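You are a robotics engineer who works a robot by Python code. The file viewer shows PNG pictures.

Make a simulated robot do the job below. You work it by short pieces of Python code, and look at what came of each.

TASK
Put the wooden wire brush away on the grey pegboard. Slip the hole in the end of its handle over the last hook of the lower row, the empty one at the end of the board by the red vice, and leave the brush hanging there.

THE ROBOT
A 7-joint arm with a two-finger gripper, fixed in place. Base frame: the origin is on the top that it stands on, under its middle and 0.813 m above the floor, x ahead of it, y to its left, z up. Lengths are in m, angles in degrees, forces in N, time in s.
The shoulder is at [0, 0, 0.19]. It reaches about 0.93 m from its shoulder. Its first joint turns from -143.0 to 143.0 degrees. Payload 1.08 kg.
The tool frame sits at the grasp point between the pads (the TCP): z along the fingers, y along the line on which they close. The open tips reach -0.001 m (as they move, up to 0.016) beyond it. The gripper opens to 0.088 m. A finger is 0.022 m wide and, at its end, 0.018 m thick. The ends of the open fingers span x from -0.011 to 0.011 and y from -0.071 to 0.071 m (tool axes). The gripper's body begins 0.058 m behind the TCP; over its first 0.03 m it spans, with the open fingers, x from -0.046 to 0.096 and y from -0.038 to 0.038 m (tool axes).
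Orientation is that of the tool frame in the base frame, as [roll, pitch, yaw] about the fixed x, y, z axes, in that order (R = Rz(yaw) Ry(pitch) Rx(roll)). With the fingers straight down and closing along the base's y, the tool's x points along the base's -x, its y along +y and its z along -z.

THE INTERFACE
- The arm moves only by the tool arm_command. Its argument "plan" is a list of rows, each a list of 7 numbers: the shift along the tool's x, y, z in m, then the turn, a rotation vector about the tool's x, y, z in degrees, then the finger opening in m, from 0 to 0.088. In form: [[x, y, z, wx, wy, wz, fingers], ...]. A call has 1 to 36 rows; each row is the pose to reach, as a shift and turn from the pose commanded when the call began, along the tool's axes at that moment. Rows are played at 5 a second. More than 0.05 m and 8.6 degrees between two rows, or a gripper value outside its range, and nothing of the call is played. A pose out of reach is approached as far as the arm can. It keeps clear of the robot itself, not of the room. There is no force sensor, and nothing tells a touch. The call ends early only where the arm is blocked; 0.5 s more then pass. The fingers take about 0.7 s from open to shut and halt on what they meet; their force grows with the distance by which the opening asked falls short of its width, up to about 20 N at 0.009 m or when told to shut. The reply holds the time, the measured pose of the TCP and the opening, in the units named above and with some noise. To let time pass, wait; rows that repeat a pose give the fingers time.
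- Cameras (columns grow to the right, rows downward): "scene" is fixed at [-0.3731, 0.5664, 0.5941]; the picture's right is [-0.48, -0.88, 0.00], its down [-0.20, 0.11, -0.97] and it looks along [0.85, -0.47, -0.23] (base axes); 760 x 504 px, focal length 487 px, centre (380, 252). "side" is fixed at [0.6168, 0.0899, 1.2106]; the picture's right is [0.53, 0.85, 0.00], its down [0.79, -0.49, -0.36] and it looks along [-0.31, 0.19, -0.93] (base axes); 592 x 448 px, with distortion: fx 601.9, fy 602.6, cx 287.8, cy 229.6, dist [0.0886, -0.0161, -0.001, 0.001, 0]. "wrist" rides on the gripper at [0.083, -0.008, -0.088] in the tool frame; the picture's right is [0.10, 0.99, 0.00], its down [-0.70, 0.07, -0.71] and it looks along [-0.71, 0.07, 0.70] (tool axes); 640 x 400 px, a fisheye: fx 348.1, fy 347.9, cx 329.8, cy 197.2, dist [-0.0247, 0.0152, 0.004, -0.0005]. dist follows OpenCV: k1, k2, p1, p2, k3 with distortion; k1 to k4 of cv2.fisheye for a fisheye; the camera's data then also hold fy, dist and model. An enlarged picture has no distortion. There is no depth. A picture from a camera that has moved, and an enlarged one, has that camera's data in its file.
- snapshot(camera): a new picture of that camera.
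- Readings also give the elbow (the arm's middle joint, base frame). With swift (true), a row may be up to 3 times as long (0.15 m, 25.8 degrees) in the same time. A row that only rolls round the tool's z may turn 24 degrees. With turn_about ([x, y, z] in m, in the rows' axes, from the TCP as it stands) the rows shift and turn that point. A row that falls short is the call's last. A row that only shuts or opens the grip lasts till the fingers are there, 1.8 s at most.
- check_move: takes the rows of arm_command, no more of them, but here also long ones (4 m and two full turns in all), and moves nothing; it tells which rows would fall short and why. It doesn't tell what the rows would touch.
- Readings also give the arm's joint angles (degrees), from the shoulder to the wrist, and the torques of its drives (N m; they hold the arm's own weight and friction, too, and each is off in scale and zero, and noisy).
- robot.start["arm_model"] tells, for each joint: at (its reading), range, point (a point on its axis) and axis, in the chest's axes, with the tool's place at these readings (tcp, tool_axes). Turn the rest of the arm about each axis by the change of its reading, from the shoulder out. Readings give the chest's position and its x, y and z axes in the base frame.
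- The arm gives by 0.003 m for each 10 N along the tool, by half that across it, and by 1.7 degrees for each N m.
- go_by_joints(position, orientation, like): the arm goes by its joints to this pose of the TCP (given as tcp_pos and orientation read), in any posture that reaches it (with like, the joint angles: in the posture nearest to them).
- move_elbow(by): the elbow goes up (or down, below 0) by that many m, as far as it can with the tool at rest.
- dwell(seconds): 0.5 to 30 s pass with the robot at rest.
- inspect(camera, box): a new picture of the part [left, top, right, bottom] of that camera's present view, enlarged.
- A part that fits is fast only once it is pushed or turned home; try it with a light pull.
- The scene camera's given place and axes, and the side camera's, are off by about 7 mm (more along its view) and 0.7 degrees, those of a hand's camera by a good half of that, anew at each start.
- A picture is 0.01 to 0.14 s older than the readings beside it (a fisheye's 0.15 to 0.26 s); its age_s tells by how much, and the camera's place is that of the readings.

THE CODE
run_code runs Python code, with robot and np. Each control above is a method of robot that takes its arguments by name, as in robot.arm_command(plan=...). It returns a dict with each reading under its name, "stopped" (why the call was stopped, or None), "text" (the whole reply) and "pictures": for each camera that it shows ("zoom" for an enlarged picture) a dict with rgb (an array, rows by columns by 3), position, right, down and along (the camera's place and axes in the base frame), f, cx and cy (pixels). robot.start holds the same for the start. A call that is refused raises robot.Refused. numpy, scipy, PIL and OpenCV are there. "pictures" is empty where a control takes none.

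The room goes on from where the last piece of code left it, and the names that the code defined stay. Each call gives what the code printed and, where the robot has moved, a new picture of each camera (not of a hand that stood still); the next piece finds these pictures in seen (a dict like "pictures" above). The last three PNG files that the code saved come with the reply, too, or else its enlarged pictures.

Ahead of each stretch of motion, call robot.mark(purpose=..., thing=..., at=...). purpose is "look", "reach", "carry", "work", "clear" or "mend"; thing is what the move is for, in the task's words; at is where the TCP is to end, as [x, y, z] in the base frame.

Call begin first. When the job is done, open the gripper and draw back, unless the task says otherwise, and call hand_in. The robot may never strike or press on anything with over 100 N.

Request:
begin()

```text
The code runs in /workdir/runs/start0.
time_s: 0.0
tcp_pos: [0.279, 0.016, 0.4231]
orientation: [180.0, 0.0, 180.0]
width: 0.0881
joint angles: [-0.3, -1.3, -2.3, 23.3, 4.7, 30.3, 0.0]
joint torques: [-0.07, -4.04, 0.35, -2.23, -0.02, 0.01, 0.03]
elbow: [0.0927, 0.0168, 0.6717]
chest position: [0.0001, -0.0012, 0.2746]
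chest axes: [[1.0, 0.0, 0.0], [0.0, 1.0, 0.0], [0.0, 0.0, 1.0]]
at 0 s; pictures: scene, wrist, side
```

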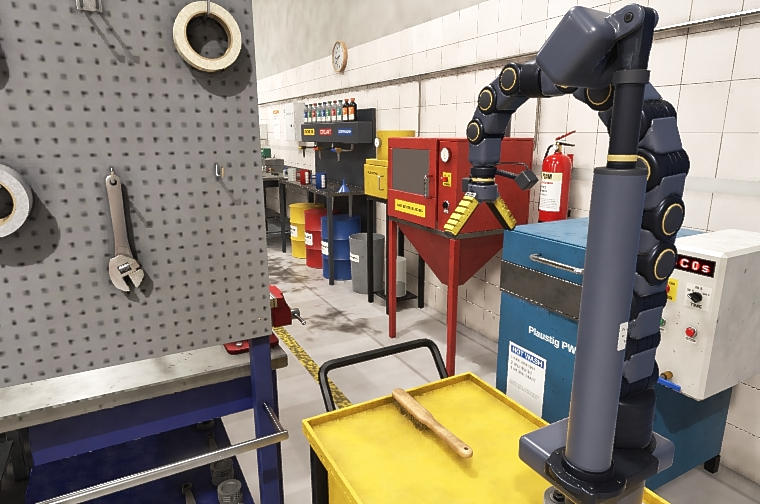

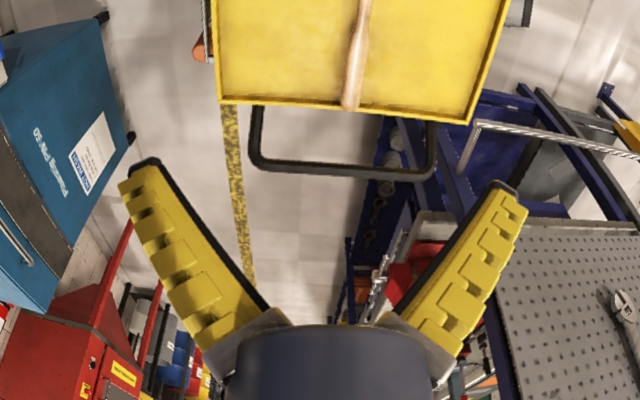

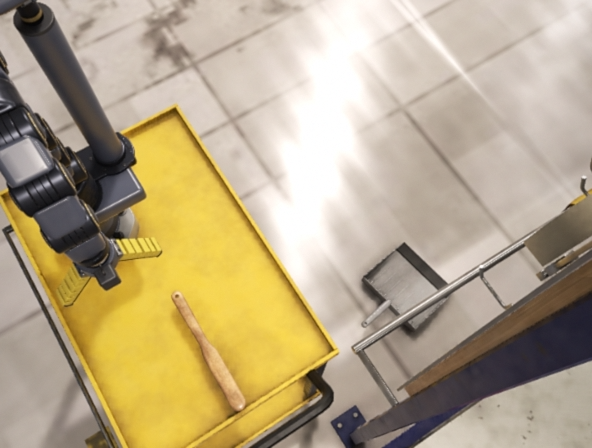

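```python
import json
s=robot.start
for k,v in s.items():
    if k=='pictures':
        for c,p in v.items(): print(c,{a:b for a,b in p.items() if a!='rgb'})
    else: print(k,v)
z1=robot.inspect(camera='scene',box=[180,140,270,200])
z2=robot.inspect(camera='scene',box=[370,370,500,470])
z3=robot.inspect(camera='side',box=[140,280,290,420])
```

```text
stopped None
text time_s: 0.0
tcp_pos: [0.279, 0.016, 0.4231]
orientation: [180.0, 0.0, 180.0]
width: 0.0881
joint angles: [-0.3, -1.3, -2.3, 23.3, 4.7, 30.3, 0.0]
joint torques: [-0.07, -4.04, 0.35, -2.23, -0.02, 0.01, 0.03]
elbow: [0.0927, 0.0168, 0.6717]
chest position: [0.0001, -0.0012, 0.2746]
chest axes: [[1.0, 0.0, 0.0], [0.0, 1.0, 0.0], [0.0, 0.0, 1.0]]
time_s 0.0
tcp_pos [0.279, 0.016, 0.4231]
orientation [180.0, 0.0, 180.0]
width 0.0881
joint angles [-0.3, -1.3, -2.3, 23.3, 4.7, 30.3, 0.0]
joint torques [-0.07, -4.04, 0.35, -2.23, -0.02, 0.01, 0.03]
elbow [0.0927, 0.0168, 0.6717]
chest position [0.0001, -0.0012, 0.2746]
chest axes [[1.0, 0.0, 0.0], [0.0, 1.0, 0.0], [0.0, 0.0, 1.0]]
scene {'position': array([-0.3731,  0.5664,  0.5941]), 'right': array([-0.4804, -0.877 ,  0.    ]), 'down': array([-0.2023,  0.1108, -0.973 ]), 'along': array([ 0.8534, -0.4674, -0.2307]), 'f': 486.8, 'cx': 380.0, 'cy': 252.0, 'age_s': 0.026}
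wrist {'position': array([0.1959, 0.0074, 0.5096]), 'right': array([-1.038e-01,  9.946e-01,  6.000e-04]), 'down': array([0.6993, 0.0726, 0.7111]), 'along': array([ 0.7072,  0.0742, -0.7031]), 'f': 348.1, 'cx': 329.8, 'cy': 197.2, 'fy': 347.9, 'dist': array([-0.0247,  0.0152,  0.004 , -0.0005]), 'model': 'fisheye', 'age_s': 0.193}
side {'position': array([0.6168, 0.0899, 1.2106]), 'right': array([0.5284, 0.849 , 0.    ]), 'down': array([ 0.7912, -0.4924, -0.3627]), 'along': array([-0.308 ,  0.1916, -0.9319]), 'f': 601.9, 'cx': 287.8, 'cy': 229.6, 'fy': 602.6, 'dist': array([ 0.0886, -0.0161, -0.001 ,  0.001 ,  0.    ]), 'model': 'radial', 'age_s': 0.038}
arm_model {'at': [-0.3, -1.34, -2.34, 23.27, 4.67, 30.32, 0.04], 'range': [[-141.0, 141.0], [-24.0, 37.0], [-36.0, 36.0], [-17.0, 37.0], [-164.0, 164.0], [-39.0, 39.0], [-172.0, 172.0]], 'point': [[0.0, 0.0, -0.085], [-0.0039, 0.0, 0.1121], [-0.0118, 0.0022, 0.2239], [0.0917, 0.0162, 0.3965], [0.1477, 0.0163, 0.3974], [0.2785, 0.0164, 0.3225], [0.2785, 0.0164, 0.2625]], 'axis': [[0.0, 0.0, -1.0], [-0.0155, 3.0, 0.0], [1.995, 0.0103, 0.1406], [0.0024, 3.9868, -0.3249], [0.9999, 0.0008, 0.0167], [-0.0023, 3.0, 0.0004], [0.0002, 0.0001, -1.0]], 'slides': [False, False, False, False, False, False, False], 'tcp': [0.2786, 0.0164, 0.1476], 'tool_axes': [[-1.0, 0.0, -0.0002], [0.0, 1.0, 0.0001], [0.0002, 0.0001, -1.0]]}
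at 0 s; pictures: 002_zoom.png, 003_zoom.png, 004_zoom.png
```

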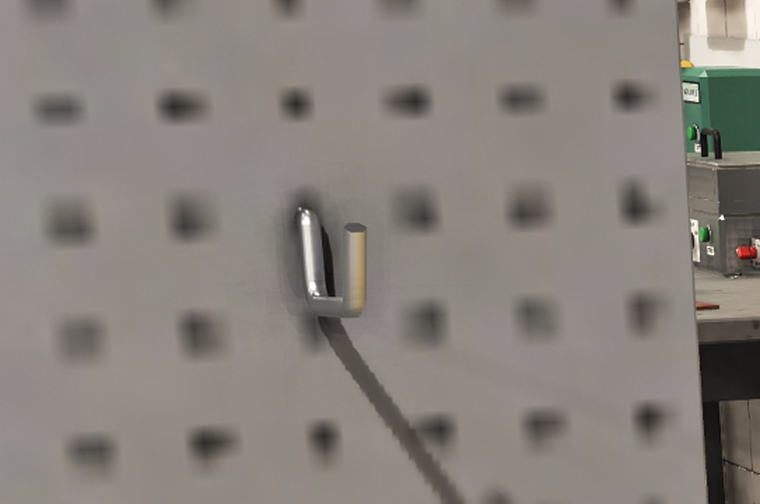

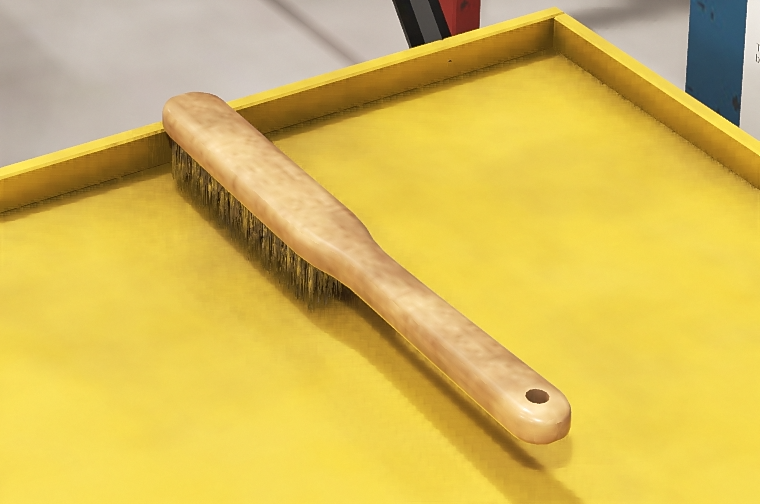

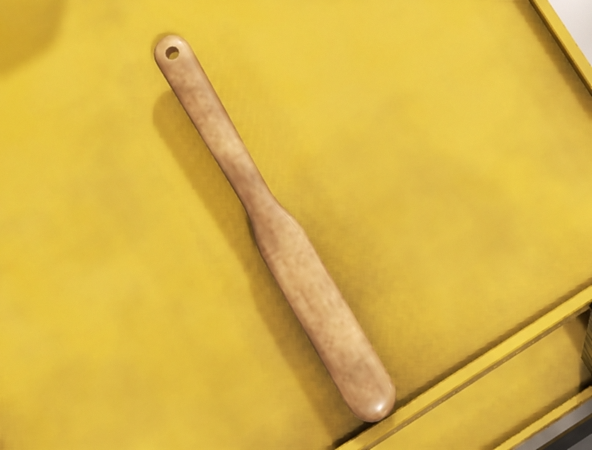

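```python
import cv2, os
from PIL import Image
from scipy.spatial.transform import Rotation as Rot
np.set_printoptions(precision=4,suppress=True)
print(os.getcwd(), os.listdir('.'))
def info(p): return {a:b for a,b in p.items() if a!='rgb'}
def ray(p,u,v):
    f=p['f']; fy=p.get('fy',f)
    m=p.get('model')
    x=(u-p['cx'])/f; y=(v-p['cy'])/fy
    if m=='fisheye':
        K=np.array([[f,0,p['cx']],[0,fy,p['cy']],[0,0,1.]])
        rd=np.hypot(x,y); k=p['dist']; th=rd
        for i in range(30):
            th=rd/(1+k[0]*th**2+k[1]*th**4+k[2]*th**6+k[3]*th**8)
        d=np.array([np.sin(th)*x/max(rd,1e-9),np.sin(th)*y/max(rd,1e-9),np.cos(th)])
    elif m=='radial':
        K=np.array([[f,0,p['cx']],[0,fy,p['cy']],[0,0,1.]])
        q=cv2.undistortPoints(np.array([[[u,v]]],float),K,np.array(p['dist'],float))[0,0]
        d=np.array([q[0],q[1],1.])
    else: d=np.array([x,y,1.])
    w=d[0]*np.array(p['right'])+d[1]*np.array(p['down'])+d[2]*np.array(p['along'])
    return np.array(p['position'],float),w/np.linalg.norm(w)
def proj(p,X):
    X=np.array(X,float)-p['position']
    c=np.array([X@p['right'],X@p['down'],X@p['along']])
    f=p['f']; fy=p.get('fy',f); m=p.get('model')
    if m=='fisheye':
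        r=np.hypot(c[0],c[1]); th=np.arctan2(r,c[2]); k=p['dist']
        rd=th*(1+k[0]*th**2+k[1]*th**4+k[2]*th**6+k[3]*th**8)
        x,y=c[0]/r*rd,c[1]/r*rd
    elif m=='radial':
        x,y=c[0]/c[2],c[1]/c[2]; k=p['dist']; r2=x*x+y*y
        g=1+k[0]*r2+k[1]*r2**2+k[4]*r2**3
        x,y=x*g+2*k[2]*x*y+k[3]*(r2+2*x*x), y*g+k[2]*(r2+2*y*y)+2*k[3]*x*y
    else: x,y=c[0]/c[2],c[1]/c[2]
    return np.array([p['cx']+f*x,p['cy']+fy*y])
def tri(rays):
    A=np.zeros((3,3));b=np.zeros(3)
    for o,d in rays:
        M=np.eye(3)-np.outer(d,d);A+=M;b+=M@o
    X=np.linalg.solve(A,b)
    return X,[float(np.linalg.norm(np.cross(X-o,d))) for o,d in rays]
def onz(r,z): o,d=r; return o+d*(z-o[2])/d[2]
Z1=z1['pictures']['zoom'];Z2=z2['pictures']['zoom'];Z3=z3['pictures']['zoom']
for z in (Z1,Z2,Z3): print(info(z),z['rgb'].shape)
print('hole',tri([ray(Z2,537,396),ray(Z3,172,52)]))
print('far end',tri([ray(Z2,188,97),ray(Z3,378,415)]))
S=robot.start['pictures']
print('corner',tri([ray(S['scene'],303,420),ray(S['side'],339,351)]))
z4=robot.inspect(camera='wrist',box=[280,0,440,120])
z5=robot.inspect(camera='scene',box=[0,0,380,400])
z6=robot.inspect(camera='wrist',box=[440,180,640,400])
```

```text
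/workdir/runs/start0 ['now.json', '.link', '.new', '.mark', '.shown', 'printed.txt', 'pics']
{'position': array([-0.3731,  0.5664,  0.5941]), 'right': array([-0.4804, -0.877 ,  0.    ]), 'down': array([-0.2023,  0.1108, -0.973 ]), 'along': array([ 0.8534, -0.4674, -0.2307]), 'f': 4089.4, 'cx': 1682.0, 'cy': 940.8, 'age_s': 0.026} (504, 760, 3)
{'position': array([-0.3731,  0.5664,  0.5941]), 'right': array([-0.4804, -0.877 ,  0.    ]), 'down': array([-0.2023,  0.1108, -0.973 ]), 'along': array([ 0.8534, -0.4674, -0.2307]), 'f': 2453.6, 'cx': 102.8, 'cy': -594.7, 'age_s': 0.026} (504, 760, 3)
{'position': array([0.6168, 0.0899, 1.2106]), 'right': array([0.5284, 0.849 , 0.    ]), 'down': array([ 0.7912, -0.4924, -0.3627]), 'along': array([-0.308 ,  0.1916, -0.9319]), 'f': 1955.4, 'cx': 531.3, 'cy': -162.9, 'age_s': 0.038} (450, 592, 3)
hole (array([0.2324, 0.0634, 0.0457]), [0.0051521945836563434, 0.005152194583656244])
far end (array([0.4835, 0.0612, 0.0408]), [0.006431231582877882, 0.006431231582877929])
corner (array([0.4918, 0.2794, 0.0259]), [0.004994788195126935, 0.004994788195126893])
at 0 s; pictures: 005_zoom.png, 006_zoom.png, 007_zoom.png
```

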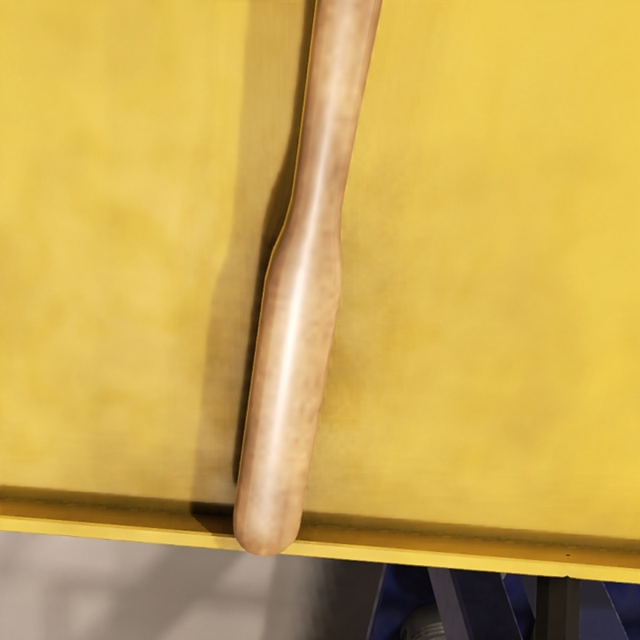

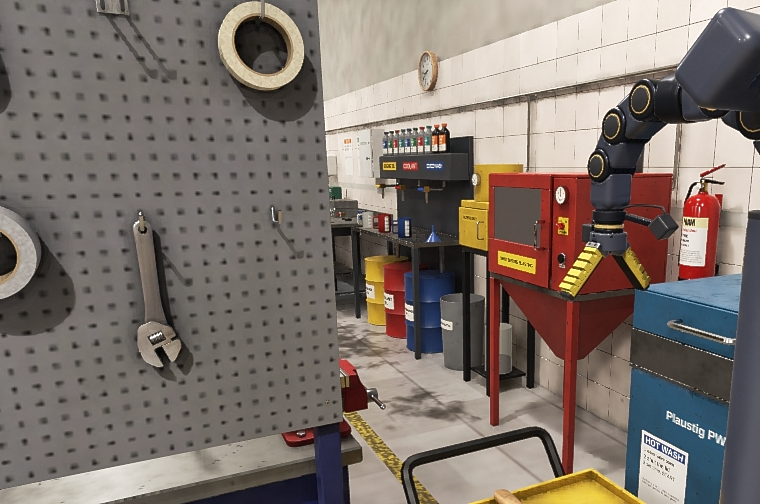

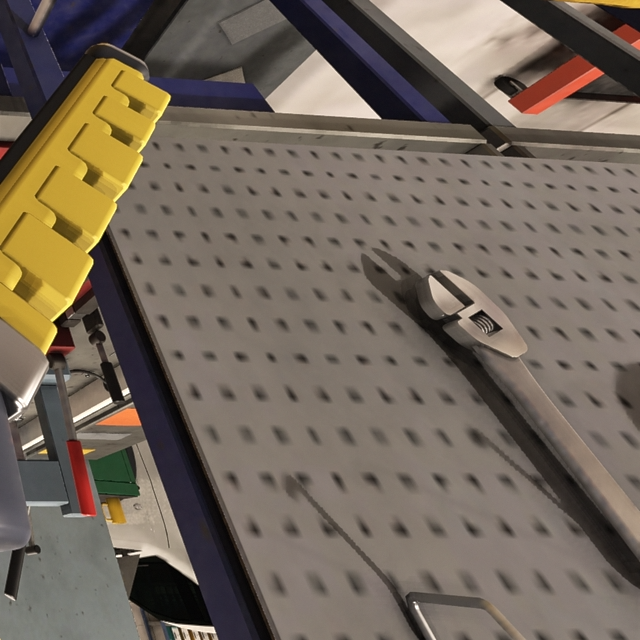

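```python
Z4=z4['pictures']['zoom'];Z5=z5['pictures']['zoom'];Z6=z6['pictures']['zoom']
for z in (Z4,Z5,Z6): print(info(z),z['rgb'].shape)
W0=S['wrist']
o,d=ray(Z6,450,610); print(proj(W0,o+d))
z7=robot.inspect(camera='wrist',box=[540,340,640,400])
Z7=z7['pictures']['zoom'];print(info(Z7))
z8=robot.inspect(camera='wrist',box=[500,380,640,400])
z9=robot.inspect(camera='side',box=[330,150,592,448])
```

```text
{'position': array([0.1959, 0.0074, 0.5096]), 'right': array([-0.1038,  0.9946,  0.0006]), 'down': array([0.6993, 0.0726, 0.7111]), 'along': array([ 0.7072,  0.0742, -0.7031]), 'f': 1191.7, 'cx': 194.2, 'cy': 853.6, 'age_s': 0.193} (640, 640, 3)
{'position': array([-0.3731,  0.5664,  0.5941]), 'right': array([-0.4804, -0.877 ,  0.    ]), 'down': array([-0.2023,  0.1108, -0.973 ]), 'along': array([ 0.8534, -0.4674, -0.2307]), 'f': 613.4, 'cx': 478.8, 'cy': 317.5, 'age_s': 0.026} (504, 760, 3)
{'position': array([0.1959, 0.0074, 0.5096]), 'right': array([-0.1038,  0.9946,  0.0006]), 'down': array([0.6993, 0.0726, 0.7111]), 'along': array([ 0.7072,  0.0742, -0.7031]), 'f': 535.9, 'cx': -176.4, 'cy': 71.6, 'age_s': 0.193} (640, 640, 3)
[590.9392 421.5124]
{'position': array([0.1959, 0.0074, 0.5096]), 'right': array([-0.1038,  0.9946,  0.0006]), 'down': array([0.6993, 0.0726, 0.7111]), 'along': array([ 0.7072,  0.0742, -0.7031]), 'f': 827.1, 'cx': -619.8, 'cy': -302.8, 'age_s': 0.193}
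at 0 s; pictures: 008_zoom.png, 009_zoom.png, 010_zoom.png
```

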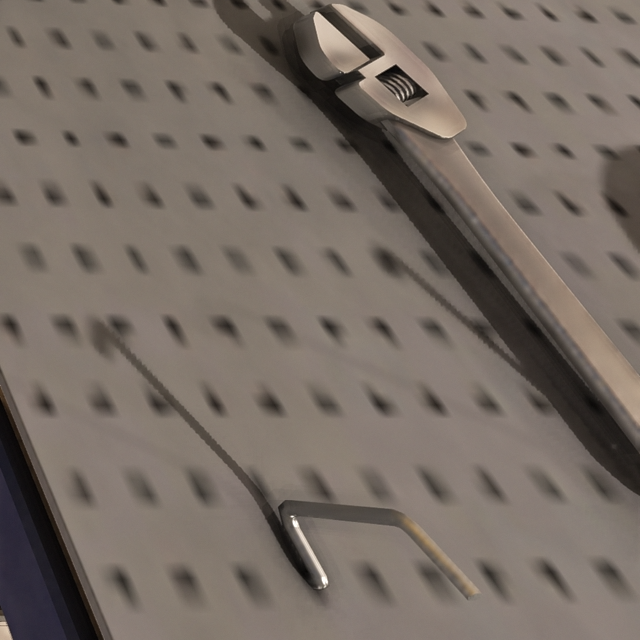

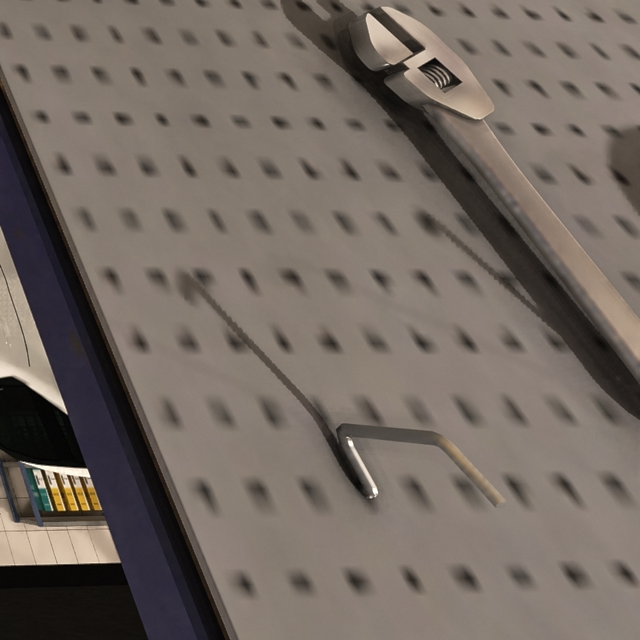

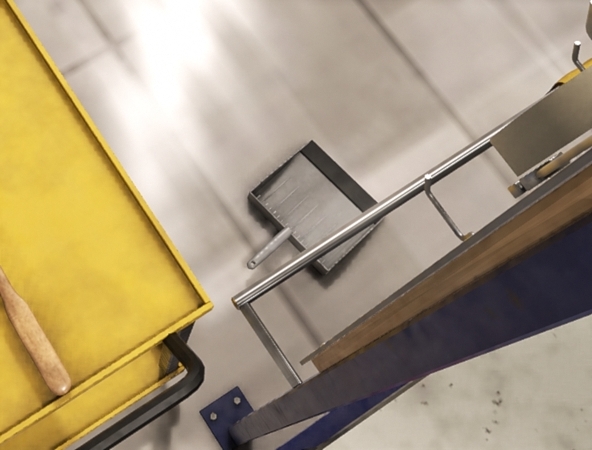

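```python
Z8=z8['pictures']['zoom'];Z9=z9['pictures']['zoom']
pts={'tip':((355,228),(474,596)),'bend':((353,308),(402,518)),'root':((317,303),(286,508)),'top':((304,212),(320,583))}
H={}
for k,(a,b) in pts.items():
    X,e=tri([ray(Z1,*a),ray(Z7,*b)]);H[k]=X;print(k,X,e,proj(S['side'],X),proj(Z9,X))
z10=robot.inspect(camera='side',box=[450,245,550,320])
Z10=z10['pictures']['zoom']
```

```text
tip [0.5428 0.3896 0.5342] [0.006300864909996099, 0.0063008649099962925] [471.9281 263.0782] [413.422 171.666]
bend [0.5505 0.3896 0.5167] [0.006240075637947947, 0.006240075637948216] [471.8268 272.8828] [413.2309 186.4723]
root [0.5925 0.3894 0.5145] [0.006625773166744472, 0.00662577316674447] [493.9236 302.793 ] [445.7886 231.3892]
top [0.5964 0.3902 0.5343] [0.00701094474784076, 0.0070109447478406625] [502.2722 300.9496] [458.1328 228.5397]
at 0 s; pictures: 011_zoom.png
```

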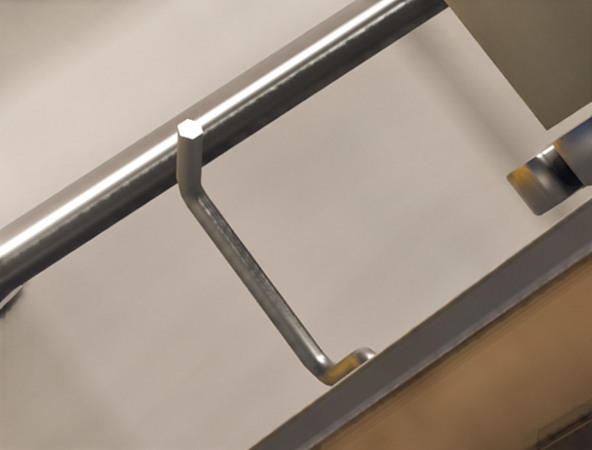

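```python
def zoom(cam,box):
    return robot.inspect(camera=cam,box=[float(b) for b in box])['pictures']['zoom']
def crop(p,box,scale,name,marks=()):
    l,t,r,b=box
    im=cv2.resize(np.ascontiguousarray(p['rgb'][t:b,l:r]),None,fx=scale,fy=scale,interpolation=cv2.INTER_CUBIC)
    for (u,v) in marks:
        cv2.drawMarker(im,(int(round((u-l+.5)*scale-.5)),int(round((v-t+.5)*scale-.5))),(255,0,0),cv2.MARKER_CROSS,10,1)
    Image.fromarray(im).save(name); return im
A1=zoom('scene',[440,432,490,465]);A2=zoom('side',[160,283,196,310]);A3=zoom('scene',[430,170,550,250])
for z in (A1,A2,A3,Z10): print(z['f'],z['cx'],z['cy'],z['rgb'].shape)
```

```text
7399.8 -912.0 -2734.8 (504, 760, 3)
9519.7 2026.9 -828.3 (450, 592, 3)
3067.0 -313.0 516.6 (504, 760, 3)
3645.4 -971.6 -92.3 (450, 592, 3)
at 0 s; pictures: 012_zoom.png, 013_zoom.png, 014_zoom.png
```

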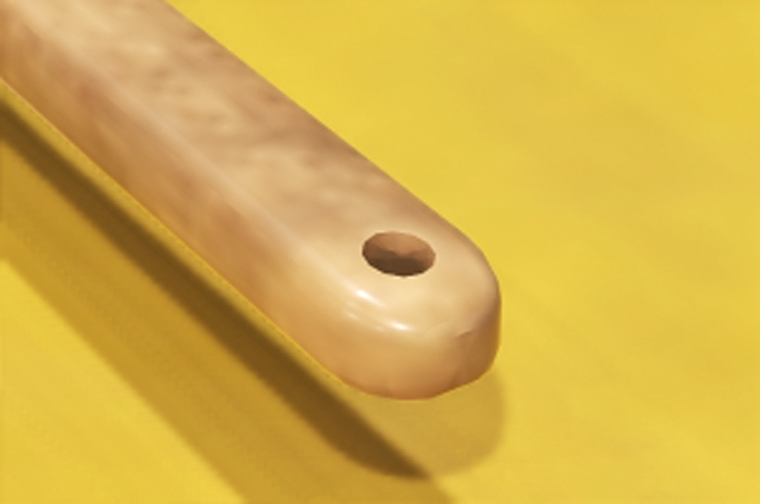

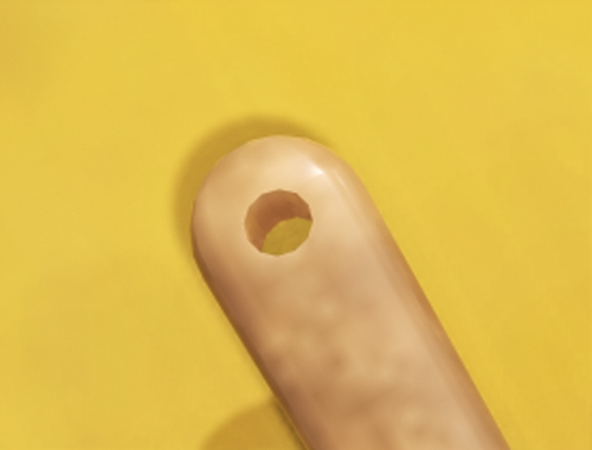

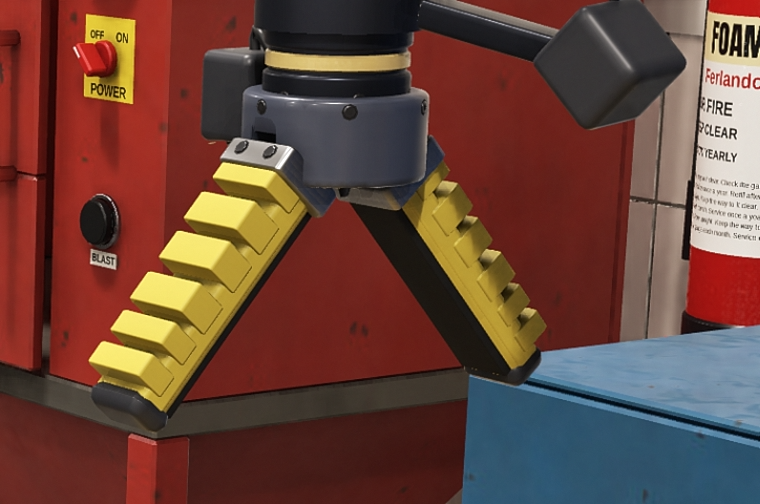

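```python
P0=dict(pos=np.array(robot.start['tcp_pos']),ori=robot.start['orientation'])
B1=zoom('wrist',[572,390,612,400]);B2=zoom('scene',[204,160,234,182]);B3=zoom('side',[468,258,530,312])
for z in (B1,B2,B3): print(z['f'],z['cx'],z['cy'],z['rgb'].shape)
```

```text
2154.1 -2109.8 -1509.2 (640, 640, 3)
7789.3 2956.0 1548.0 (504, 760, 3)
5063.7 -1458.6 -236.3 (450, 592, 3)
at 0 s; pictures: 015_zoom.png, 016_zoom.png, 017_zoom.png
```

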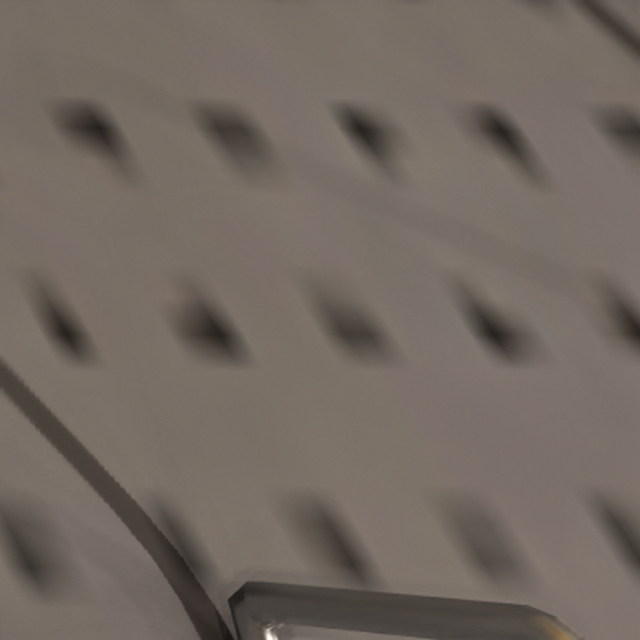

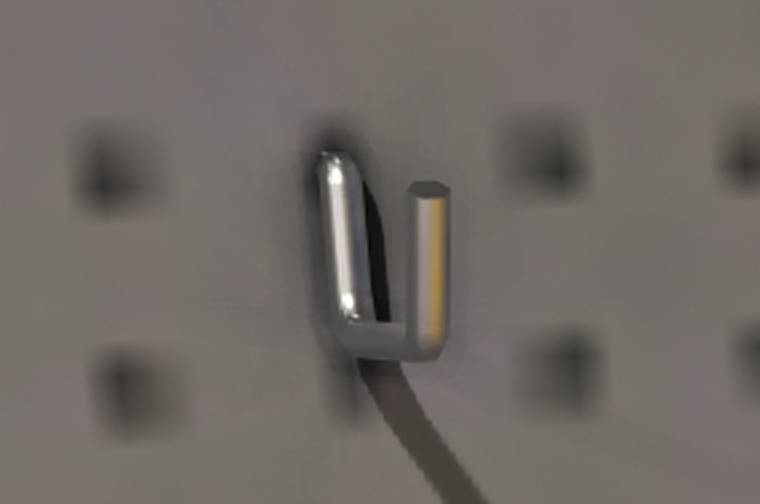

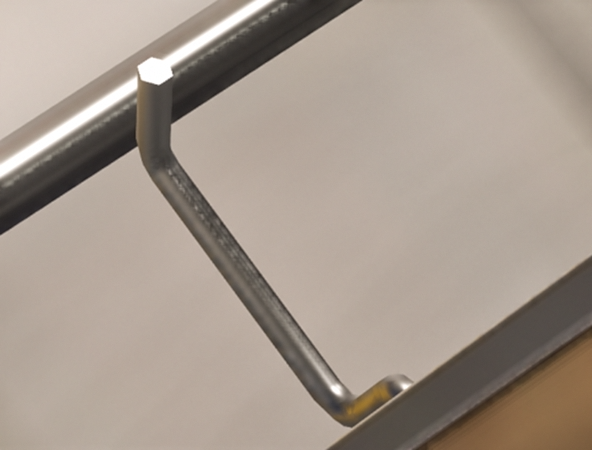

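```python
crop(Z7,(260,480,500,620),4,'c1.png')
C1=zoom('scene',[255,395,335,448]); C2=zoom('side',[310,320,390,380]); C3=zoom('wrist',[440,90,510,160])
def side_by(ims,name):
    h=max(i.shape[0] for i in ims)
    Image.fromarray(np.hstack([np.pad(i,((0,h-i.shape[0]),(0,0),(0,0))) for i in ims])).save(name)
Image.fromarray(C1['rgb']).save('c2.png')
side_by([C2['rgb'],C3['rgb']],'c3.png')
```

```text
at 0 s; pictures: c1.png, c2.png, c3.png
```

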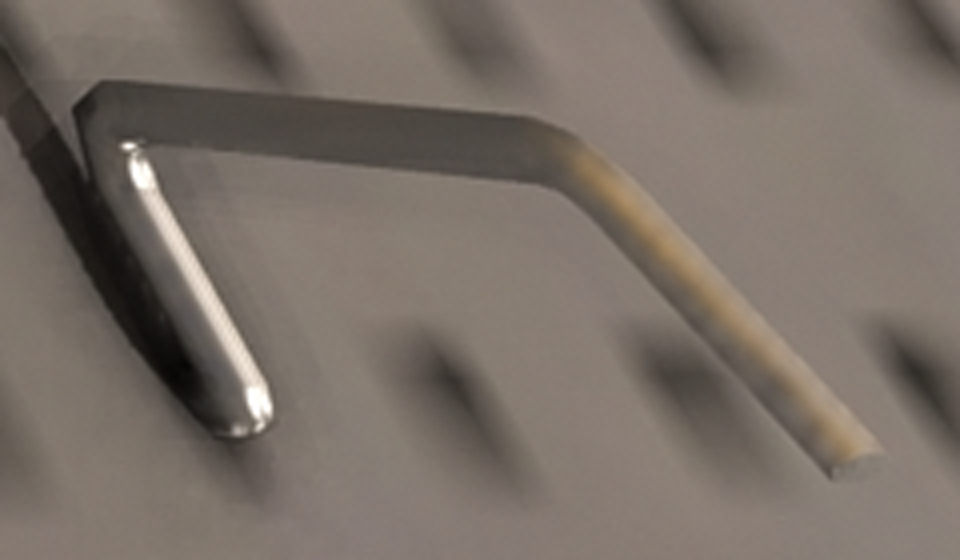

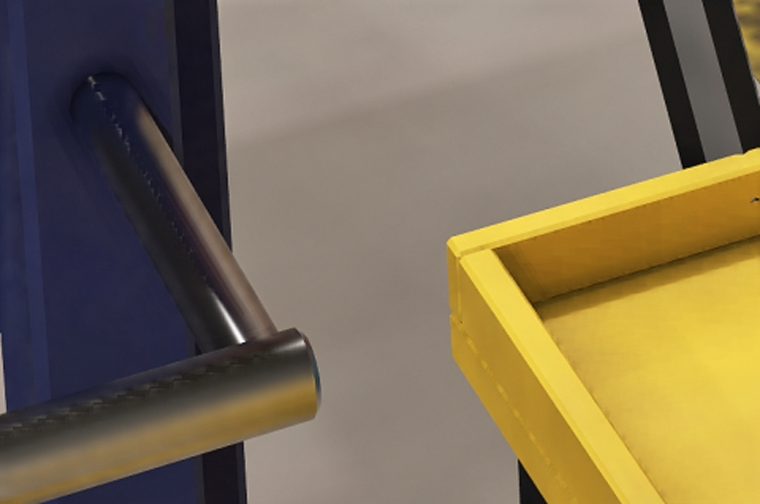

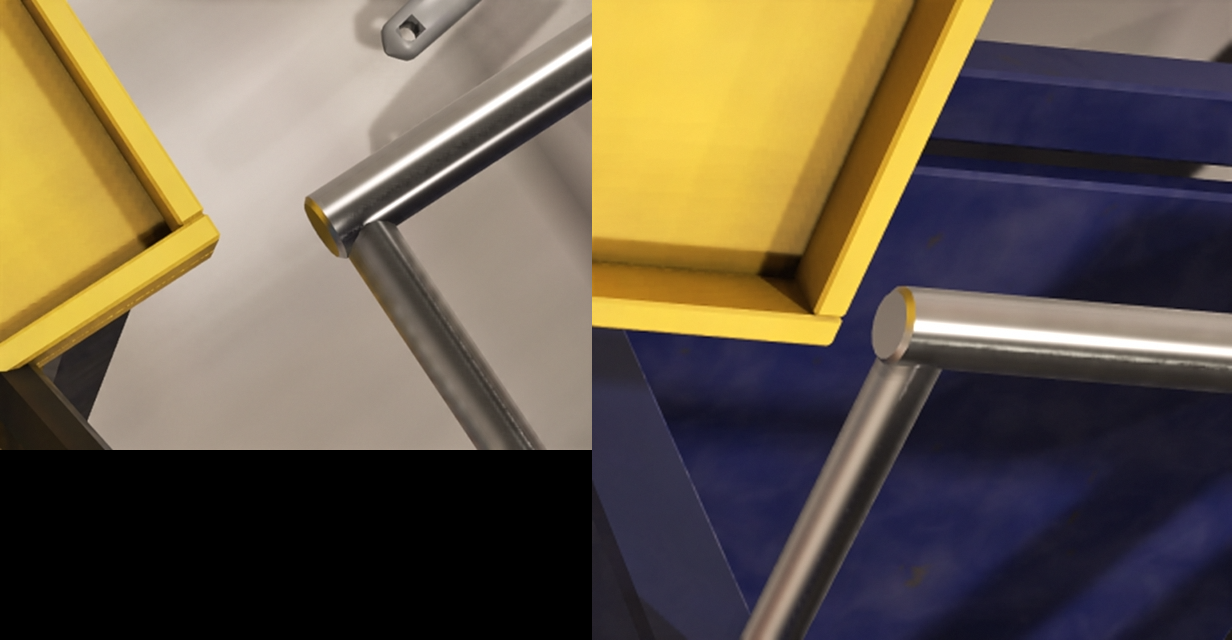

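```python
D1=zoom('scene',[445,360,505,400]); D2=zoom('wrist',[195,75,245,125]); D3=zoom('side',[45,215,175,315])
side_by([D1['rgb'],D2['rgb']],'c1.png')
Image.fromarray(D3['rgb']).save('c2.png')
D4=zoom('wrist',[110,140,180,210]);D5=zoom('wrist',[465,165,535,235])
side_by([D4['rgb'],D5['rgb']],'c3.png')
```

```text
at 0 s; pictures: c1.png, c2.png, c3.png
```

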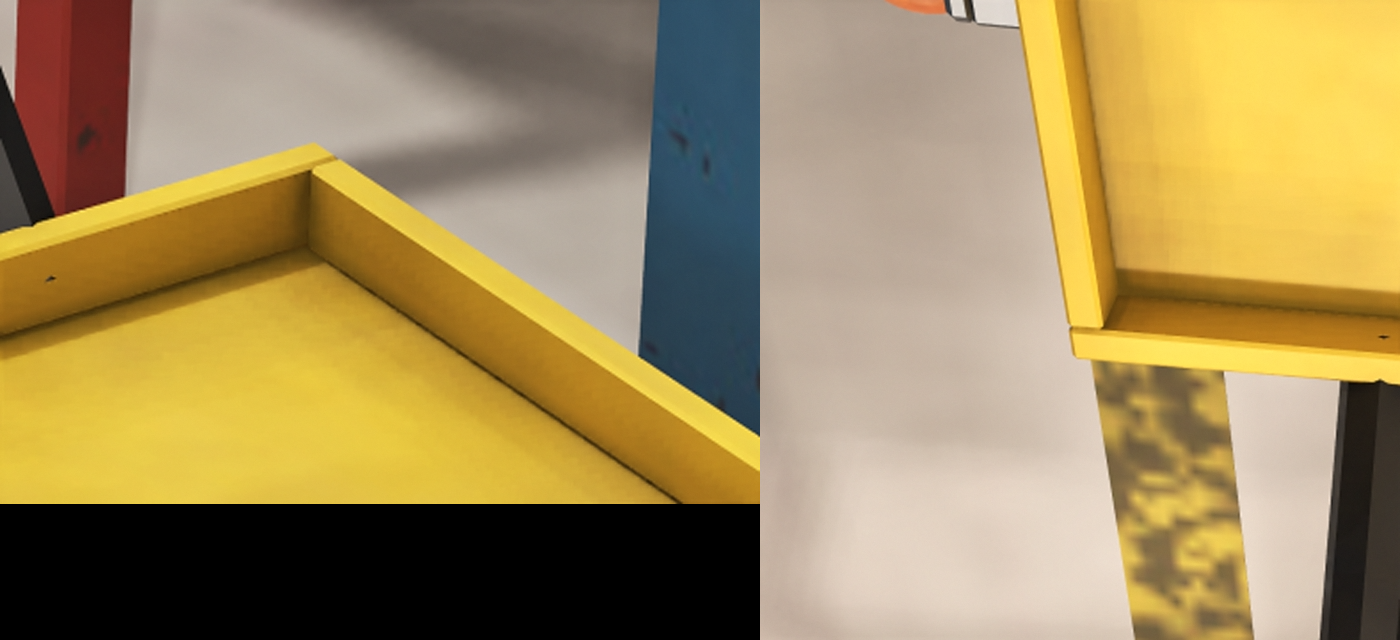

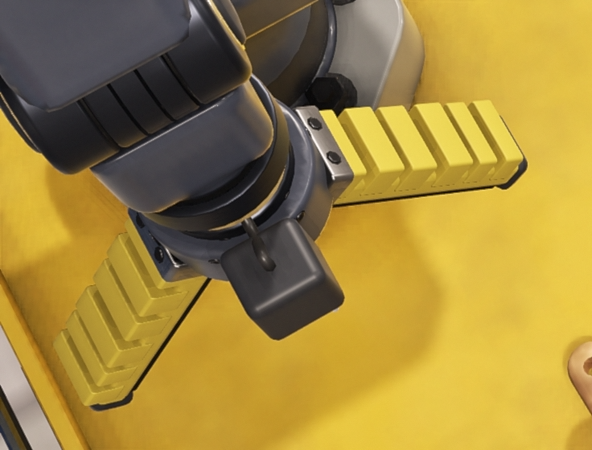

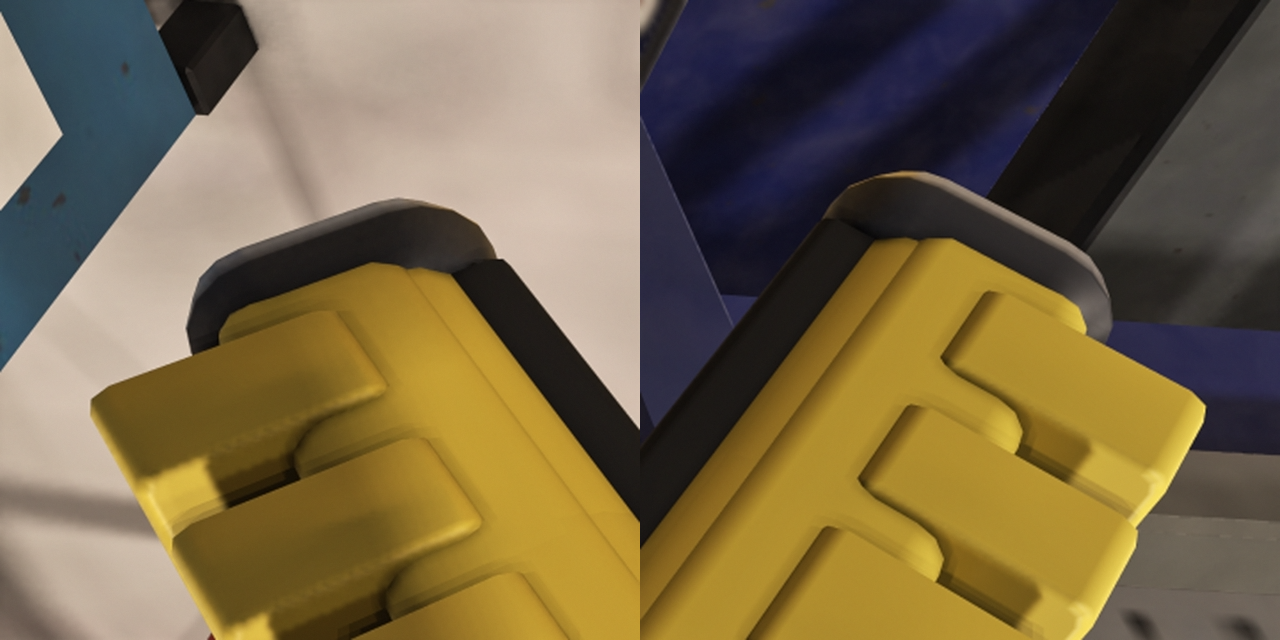

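```python
from scipy.optimize import least_squares
def Rof(ori): return Rot.from_euler('xyz',ori,degrees=True).as_matrix()
def pose_of(r): return (np.array(r['tcp_pos'],float),Rof(r['orientation']))
T0=pose_of(robot.start)
OBS=[]  # (pic, cam, toolpose, name, u, v, sigma_px, mirror)
def ob(p,cam,T,name,u,v,s=2.0,m=(1,1,1)): OBS.append((p,cam,T,name,float(u),float(v),s,np.array(m,float)))
def c7(u,v): return (260+(u+.5)/4-.5,480+(v+.5)/4-.5)
for n,a,b,c in [('tip',(429,189),(155,70),c7(858,466)),('bend',(427,343),(154,160),c7(556,152)),('root',(351,337),(347,414),c7(108,112))]:
    s_=1 if n=='tip' else 2
    ob(B2,'scene',T0,n,*a,3*s_);ob(B3,'side',T0,n,*b,2*s_);ob(Z7,'wrist',T0,n,*c,0.8*s_)
for n,a,b,c in [('Ltop',(493,250),(181,226),(220,314)),('Lbot',(534,304),(170,229),(204,279)),('rail',(313,374),(325,229),(299,325))]:
    ob(C1,'scene',T0,n,*a,2.5);ob(C2,'side',T0,n,*b,2.5);ob(C3,'wrist',T0,n,*c,2.5)
for n,a,b in [('Rtop',(311,169),(342,328)),('Rbot',(309,248),(357,295)),('speck',(51,279),(624,337))]:
    ob(D1,'scene',T0,n,*a,2.5);ob(D2,'wrist',T0,n,*b,2.5)
ob(A1,'scene',T0,'hole0',398.5,254,2);ob(A2,'side',T0,'hole0',279,222,2)
# tool-fixed points (prefix t_): screws
ob(A3,'scene',T0,'t_screw',270,151,1.5,(1,1,1));ob(A3,'scene',T0,'t_screw',241,148,1.5,(-1,1,1))
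ob(D3,'side',T0,'t_screw',315,123,1.5,(1,1,1));ob(D3,'side',T0,'t_screw',334,157,1.5,(-1,1,1))
ob(D3,'side',T0,'t_screw',139,220,2,(1,-1,1));ob(D3,'side',T0,'t_screw',159,255,2,(-1,-1,1))
for n,a,b in [('t_f1',(497,259),(185,218)),('t_f2',(385,388),(301,360)),('t_f3',(92,402),(565,410)),('t_f4',(482,520),(220,482))]:
    ob(D4,'wrist',T0,n,*a,5,(1,-1,1));ob(D5,'wrist',T0,n,*b,5,(1,1,1))
INIT={'t_screw':[0.006,0.035,-0.066],'t_f1':[.01,.05,0],'t_f2':[.01,.055,-.01],'t_f3':[.01,.07,-.015],'t_f4':[.01,.05,-.02]}
CAL={'scene':np.zeros(6),'side':np.zeros(6),'wrist':np.zeros(6)}
def corr(p,cam,T,cal=None):
    c=(CAL if cal is None else cal)[cam]; q=dict(p)
    dt,dr=c[:3],c[3:]
    if cam=='wrist': dt=T[1]@dt; dr=T[1]@dr
    R=Rot.from_rotvec(dr).as_matrix()
    q['position']=np.array(p['position'])+dt
    for k in('right','down','along'): q[k]=R@np.array(p[k])
    return q
PT={}
def extra(P):
    r=[(P['Lbot'][2]-0)/0.001,(P['Rbot'][2]-0)/0.001,(P['Ltop'][2]-P['Rtop'][2])/0.0005]
    for n in('t_f1','t_f2','t_f3','t_f4'): r.append((P[n][0]-0.0105)/0.0015)
    return r
def ba(verbose=True):
    global CAL,PT,COV,NAMES
    names=sorted({o[3] for o in OBS}); NAMES=names
    x0=[CAL[c] for c in('scene','side','wrist')]
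    for n in names:
        if n in PT: x0.append(PT[n])
        elif n in INIT: x0.append(np.array(INIT[n],float))
        else: x0.append(tri([ray(corr(o[0],o[1],o[2]),o[4],o[5]) for o in OBS if o[3]==n])[0])
    x0=np.concatenate(x0)
    def un(x): return {'scene':x[0:6],'side':x[6:12],'wrist':x[12:18]},{n:x[18+3*i:21+3*i] for i,n in enumerate(names)}
    def res(x):
        cal,P=un(x); r=[]
        for p,cam,T,n,u,v,s,m in OBS:
            X=P[n]*m
            if n.startswith('t_'): X=T[0]+T[1]@X
            r+=list((proj(corr(p,cam,T,cal),X)-[u,v])/s)
        for c,st,sr in(('scene',.006,.6),('side',.006,.6),('wrist',.003,.35)):
            r+=list(cal[c][:3]/st)+list(cal[c][3:]/np.radians(sr))
        return np.array(r+extra(P))
    so=least_squares(res,x0,x_scale=0.001,loss='soft_l1',f_scale=2)
    CAL,PT=un(so.x); COV=np.linalg.inv(so.jac.T@so.jac); sd=np.sqrt(np.diag(COV))
    if verbose:
        for i,c in enumerate(CAL): print(c,CAL[c][:3]*1000,np.degrees(CAL[c][3:]),'sd',sd[6*i:6*i+3]*1000)
        for i,n in enumerate(names): print(n,PT[n],sd[18+3*i:21+3*i]*1000)
        r=res(so.x)
        print('big',[(o[1],o[3],np.round(r[2*i:2*i+2],1)) for i,o in enumerate(OBS) if np.abs(r[2*i:2*i+2]).max()>1.8],'cost',so.cost)
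ba()
d=PT['tip']-PT['bend'];a=PT['bend']-PT['root']
print(d,np.linalg.norm(d),np.degrees(np.arctan2(d[2],-d[0])),a,np.degrees(np.arctan2(a[2],-a[0])))
```

```text
scene [ 0.1981  4.5929 -0.923 ] [0.3652 0.4658 0.195 ] sd [3.288  3.1918 4.2233]
side [-1.4691 -3.9397 -1.7884] [ 0.1482  0.2538 -0.3466] sd [3.2116 2.1014 4.3361]
wrist [3.7254 0.6491 0.0169] [-0.2016 -0.1417  0.4403] sd [2.0784 0.5899 2.0337]
Lbot [0.4779 0.2775 0.0017] [2.5848 1.9513 1.1984]
Ltop [0.4805 0.2795 0.0142] [2.5335 1.8609 1.2784]
Rbot [ 0.4804 -0.1426 -0.0015] [2.7757 2.1859 1.2033]
Rtop [ 0.4807 -0.1426  0.0143] [2.623  2.1784 1.3089]
bend [0.5577 0.3957 0.5127] [2.018  1.7745 2.0595]
hole0 [0.2268 0.0691 0.0377] [1.7994 1.3011 1.4948]
rail [ 0.4985  0.3163 -0.015 ] [2.6986 2.0336 1.4225]
root [0.601  0.3965 0.5102] [2.1263 1.841  2.1343]
speck [ 0.4806 -0.0803  0.0075] [2.7548 1.9632 1.5323]
t_f1 [0.0093 0.0595 0.0011] [1.3597 1.828  3.4037]
t_f2 [ 0.0105  0.0605 -0.0098] [1.2149 1.8178 3.1236]
t_f3 [ 0.0107  0.0723 -0.0122] [1.2313 2.1981 3.0416]
t_f4 [ 0.0112  0.0529 -0.0184] [1.2588 1.6125 2.9977]
t_screw [ 0.006   0.0269 -0.0671] [0.2269 0.2663 1.8886]
tip [0.549  0.396  0.5306] [1.973  1.7166 2.073 ]
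big [('scene', 'Lbot', array([-10.1,  -0.1]))] cost 30.324852756230616
[-0.0088  0.0003  0.0179] 0.019953530728695042 63.971737678637815 [-0.0433 -0.0008  0.0025] 3.302887526692706
at 0 s; pictures: none, as the robot has not moved
```

```python
OBS[:]=[o for o in OBS if not(o[3]=='Lbot' and o[1]=='scene')]
ba()
def wood_mask(p):
    im=p['rgb'].astype(float); r,g,b=im[...,0],im[...,1],im[...,2]
    return im
E1=zoom('side',[160,280,260,420])
q=corr(E1,'side',T0)
# ortho view at z=0.033
def ortho(q,o,ex,ey,w,h,res):
    us=np.arange(w)*res; vs=np.arange(h)*res
    X=o[None,None]+us[None,:,None]*ex+vs[:,None,None]*ey-q['position']
    c0,c1,c2=X@q['right'],X@q['down'],X@q['along']
    mx=(q['cx']+q['f']*c0/c2).astype(np.float32); my=(q['cy']+q.get('fy',q['f'])*c1/c2).astype(np.float32)
    return cv2.remap(np.ascontiguousarray(q['rgb']),mx,my,cv2.INTER_CUBIC)
im=ortho(q,np.array([0.2,0.1,0.032]),np.array([1,0,0.]),np.array([0,-1,0.]),1200,240,0.00025)
im2=ortho(corr(Z4,'wrist',T0),np.array([0.2,0.1,0.032]),np.array([1,0,0.]),np.array([0,-1,0.]),1200,240,0.00025)
im3=ortho(corr(Z2,'scene',T0),np.array([0.2,0.069,0.06]),np.array([1,0,0.]),np.array([0,0,-1.]),1200,280,0.00025)
Image.fromarray(np.vstack([im,im2,im3])).save('c1.png')
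```

```text
scene [ 0.1857  4.1693 -1.5142] [0.3834 0.3983 0.2112] sd [3.3102 3.1301 4.204 ]
side [-1.6045 -5.0426 -1.6579] [ 0.2378  0.2466 -0.3359] sd [3.2357 2.1131 4.3298]
wrist [ 3.1913  0.4871 -0.3102] [-0.2689 -0.11    0.3823] sd [2.04   0.5931 2.0508]
Lbot [0.4786 0.2795 0.001 ] [2.558  1.9992 1.0661]
Ltop [0.4804 0.28   0.0151] [2.5168 1.8658 1.3341]
Rbot [ 0.4805 -0.1418 -0.0009] [2.7261 2.184  1.0593]
Rtop [ 0.4805 -0.1417  0.0153] [2.6105 2.1984 1.3421]
bend [0.5576 0.3957 0.5133] [2.0363 1.7741 2.082 ]
hole0 [0.227  0.0697 0.0383] [1.7887 1.3121 1.4645]
rail [ 0.4983  0.3168 -0.014 ] [2.6919 2.0453 1.5323]
root [0.6009 0.3965 0.5108] [2.1487 1.8415 2.1552]
speck [ 0.4804 -0.0795  0.0084] [2.7274 1.9766 1.5114]
t_f1 [0.0093 0.0591 0.0002] [1.3362 1.7965 3.3573]
t_f2 [ 0.0106  0.0601 -0.0106] [1.203  1.7901 3.0887]
t_f3 [ 0.0109  0.0717 -0.0131] [1.2236 2.1638 3.0095]
t_f4 [ 0.0111  0.0526 -0.019 ] [1.2409 1.5877 2.9659]
t_screw [ 0.006   0.0269 -0.0672] [0.2268 0.2665 1.88  ]
tip [0.5489 0.3959 0.5312] [1.992  1.7171 2.0938]
big [] cost 10.45856703120645
at 0 s; pictures: c1.png
```

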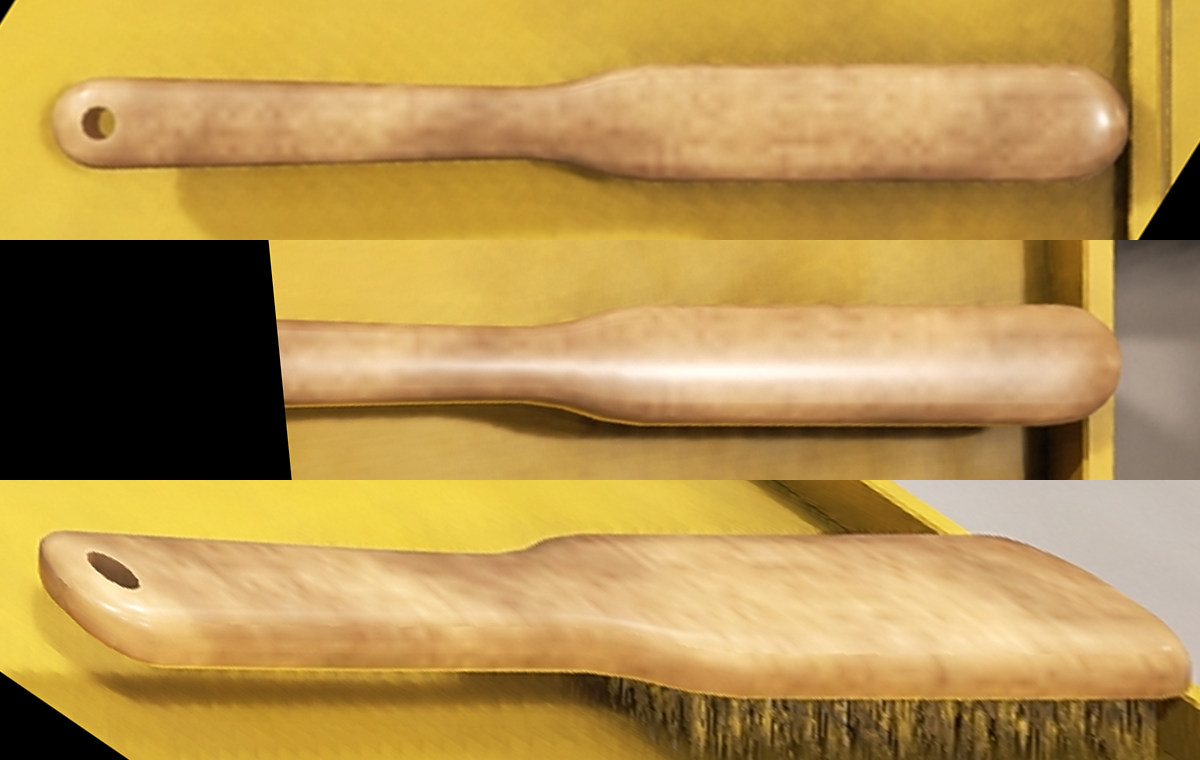

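```python
CMD=[T0[0].copy(),T0[1].copy()]; WID=0.088
def rows_of(poses,widths,base=None):
    p0,R0=base or CMD
    return [[*map(float,R0.T@(p-p0)),*map(float,np.degrees(Rot.from_matrix(R0.T@R).as_rotvec())),float(w)] for (p,R),w in zip(poses,widths)]
def Rtilt(a,yaw=0):  # a = elevation of the hole axis (90: fingers down, 0: fingers to +x); tool x toward the board / up
    a=np.radians(a); z=np.array([np.cos(a),0,-np.sin(a)]); x=np.array([np.sin(a),0,np.cos(a)])
    return Rot.from_euler('z',yaw,degrees=True).as_matrix()@np.column_stack([x,np.cross(z,x),z])
L=0.057
Rg=T0[1]
g=np.array([0.227+L,0.0697,0.032])
def at_hole(h,a): R=Rtilt(a); return (h-R[:,0]*L,R)
poses=[(g+[-.02,0,.08],Rg),(g,Rg),(g+[0,0,.12],Rg),
 (np.array([.33,.17,.3]),Rtilt(90,-120)),(np.array([.38,.28,.45]),Rtilt(80,-60)),
 at_hole(PT['tip']+[-.04,0,.03],64),at_hole(PT['bend'],64),at_hole(PT['bend'],30),at_hole(PT['bend']+[.01,0,0],3),at_hole(PT['bend']+[-.12,0,0],3)]
r=robot.check_move(plan=rows_of(poses,[.05]*len(poses)))
print(r['text'])
```

```text
would fall short: row 5, 6, 7, 8 (row 5: joint 6 at its end (1 is at the shoulder); short by 0.023 m and 7.0 degrees; another posture of the arm reaches the last pose)
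at 0 s; pictures: scene, wrist, side
```

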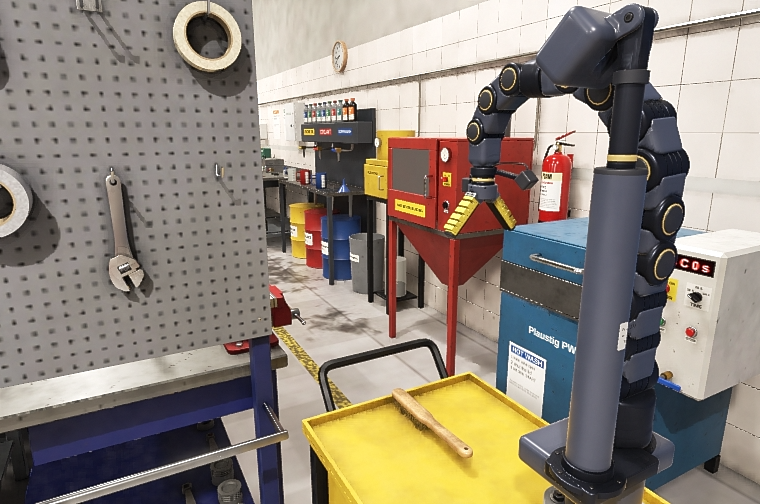

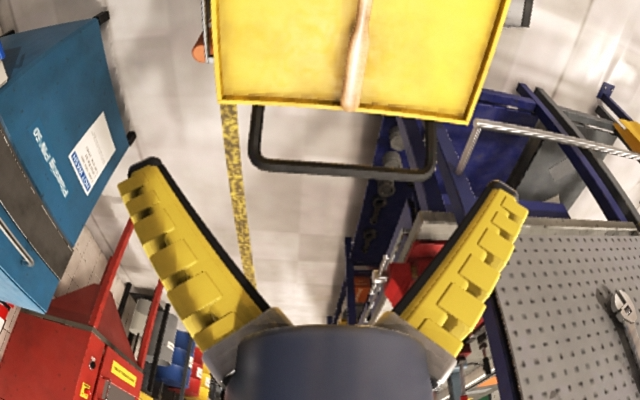

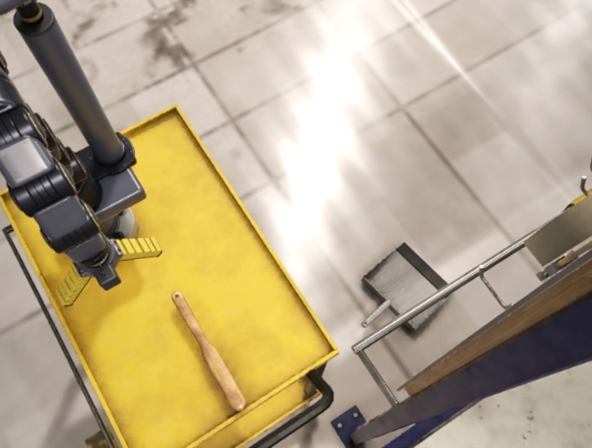

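```python
def Ry(a): return Rot.from_euler('y',a,degrees=True).as_matrix()
def plan_for(beta,L,a0=64):
    Rg=Ry(beta)@T0[1]
    g=np.array([0.227+L,0.0697,0.032])
    def ah(h,a): return (h-Rtilt(a)[:,0]*L,Rtilt(a-beta))
    return [(g-Rg[:,2]*.08,Rg),(g,Rg),(g+[0,0,.10],Rg),
     (np.array([.36,.15,.28]),Rtilt(85-beta*0.3,-125)),(np.array([.40,.28,.42]),Rtilt(75-beta*.7,-60)),
     ah(PT['tip']+[-.03,0,.03],a0),ah(PT['tip']+[-.007,0,.015],a0),ah(PT['bend'],a0),ah(PT['bend'],30),ah(PT['bend']+[.01,0,0],3),ah(PT['bend']+[-.10,0,-.03],3)]
print((Ry(20)@T0[1])[:,2])
for beta in (5,10,15,20,25,30,40):
    ps=plan_for(beta,0.06)
    r=robot.check_move(plan=rows_of(ps,[.05]*len(ps)))
    print(beta,r['text'].split('\n')[0])
```

```text
[-0.342   0.     -0.9397]
5 would fall short: row 5, 6, 7, 8, 9 (row 5: joint 6 at its end (1 is at the shoulder); short by 0.014 m and 5.0 degrees; another posture of the arm reaches the last pose)
10 would fall short: row 5, 6, 7, 8, 9 (row 5: joint 6 at its end (1 is at the shoulder); short by 0.017 m and 6.0 degrees; another posture of the arm reaches the last pose)
15 would fall short: row 5, 6, 7, 8, 9 (row 5: joint 6 at its end (1 is at the shoulder); short by 0.02 m and 7.0 degrees; another posture of the arm reaches the last pose)
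20 would fall short: row 5, 6, 7, 8 (row 5: joint 6 at its end (1 is at the shoulder); short by 0.023 m and 8.0 degrees; another posture of the arm reaches the last pose)
25 would fall short: row 5, 6, 7 (row 5: joint 6 at its end (1 is at the shoulder); short by 0.028 m and 9.0 degrees; another posture of the arm reaches the last pose)
30 would fall short: row 5, 6 (row 5: joint 6 at its end (1 is at the shoulder); short by 0.033 m and 12.0 degrees; another posture of the arm reaches the last pose)
40 would fall short: row 5, 6 (row 5: joint 6 at its end (1 is at the shoulder); short by 0.051 m and 18.0 degrees; another posture of the arm reaches the last pose)
at 0 s; pictures: scene, wrist, side
```

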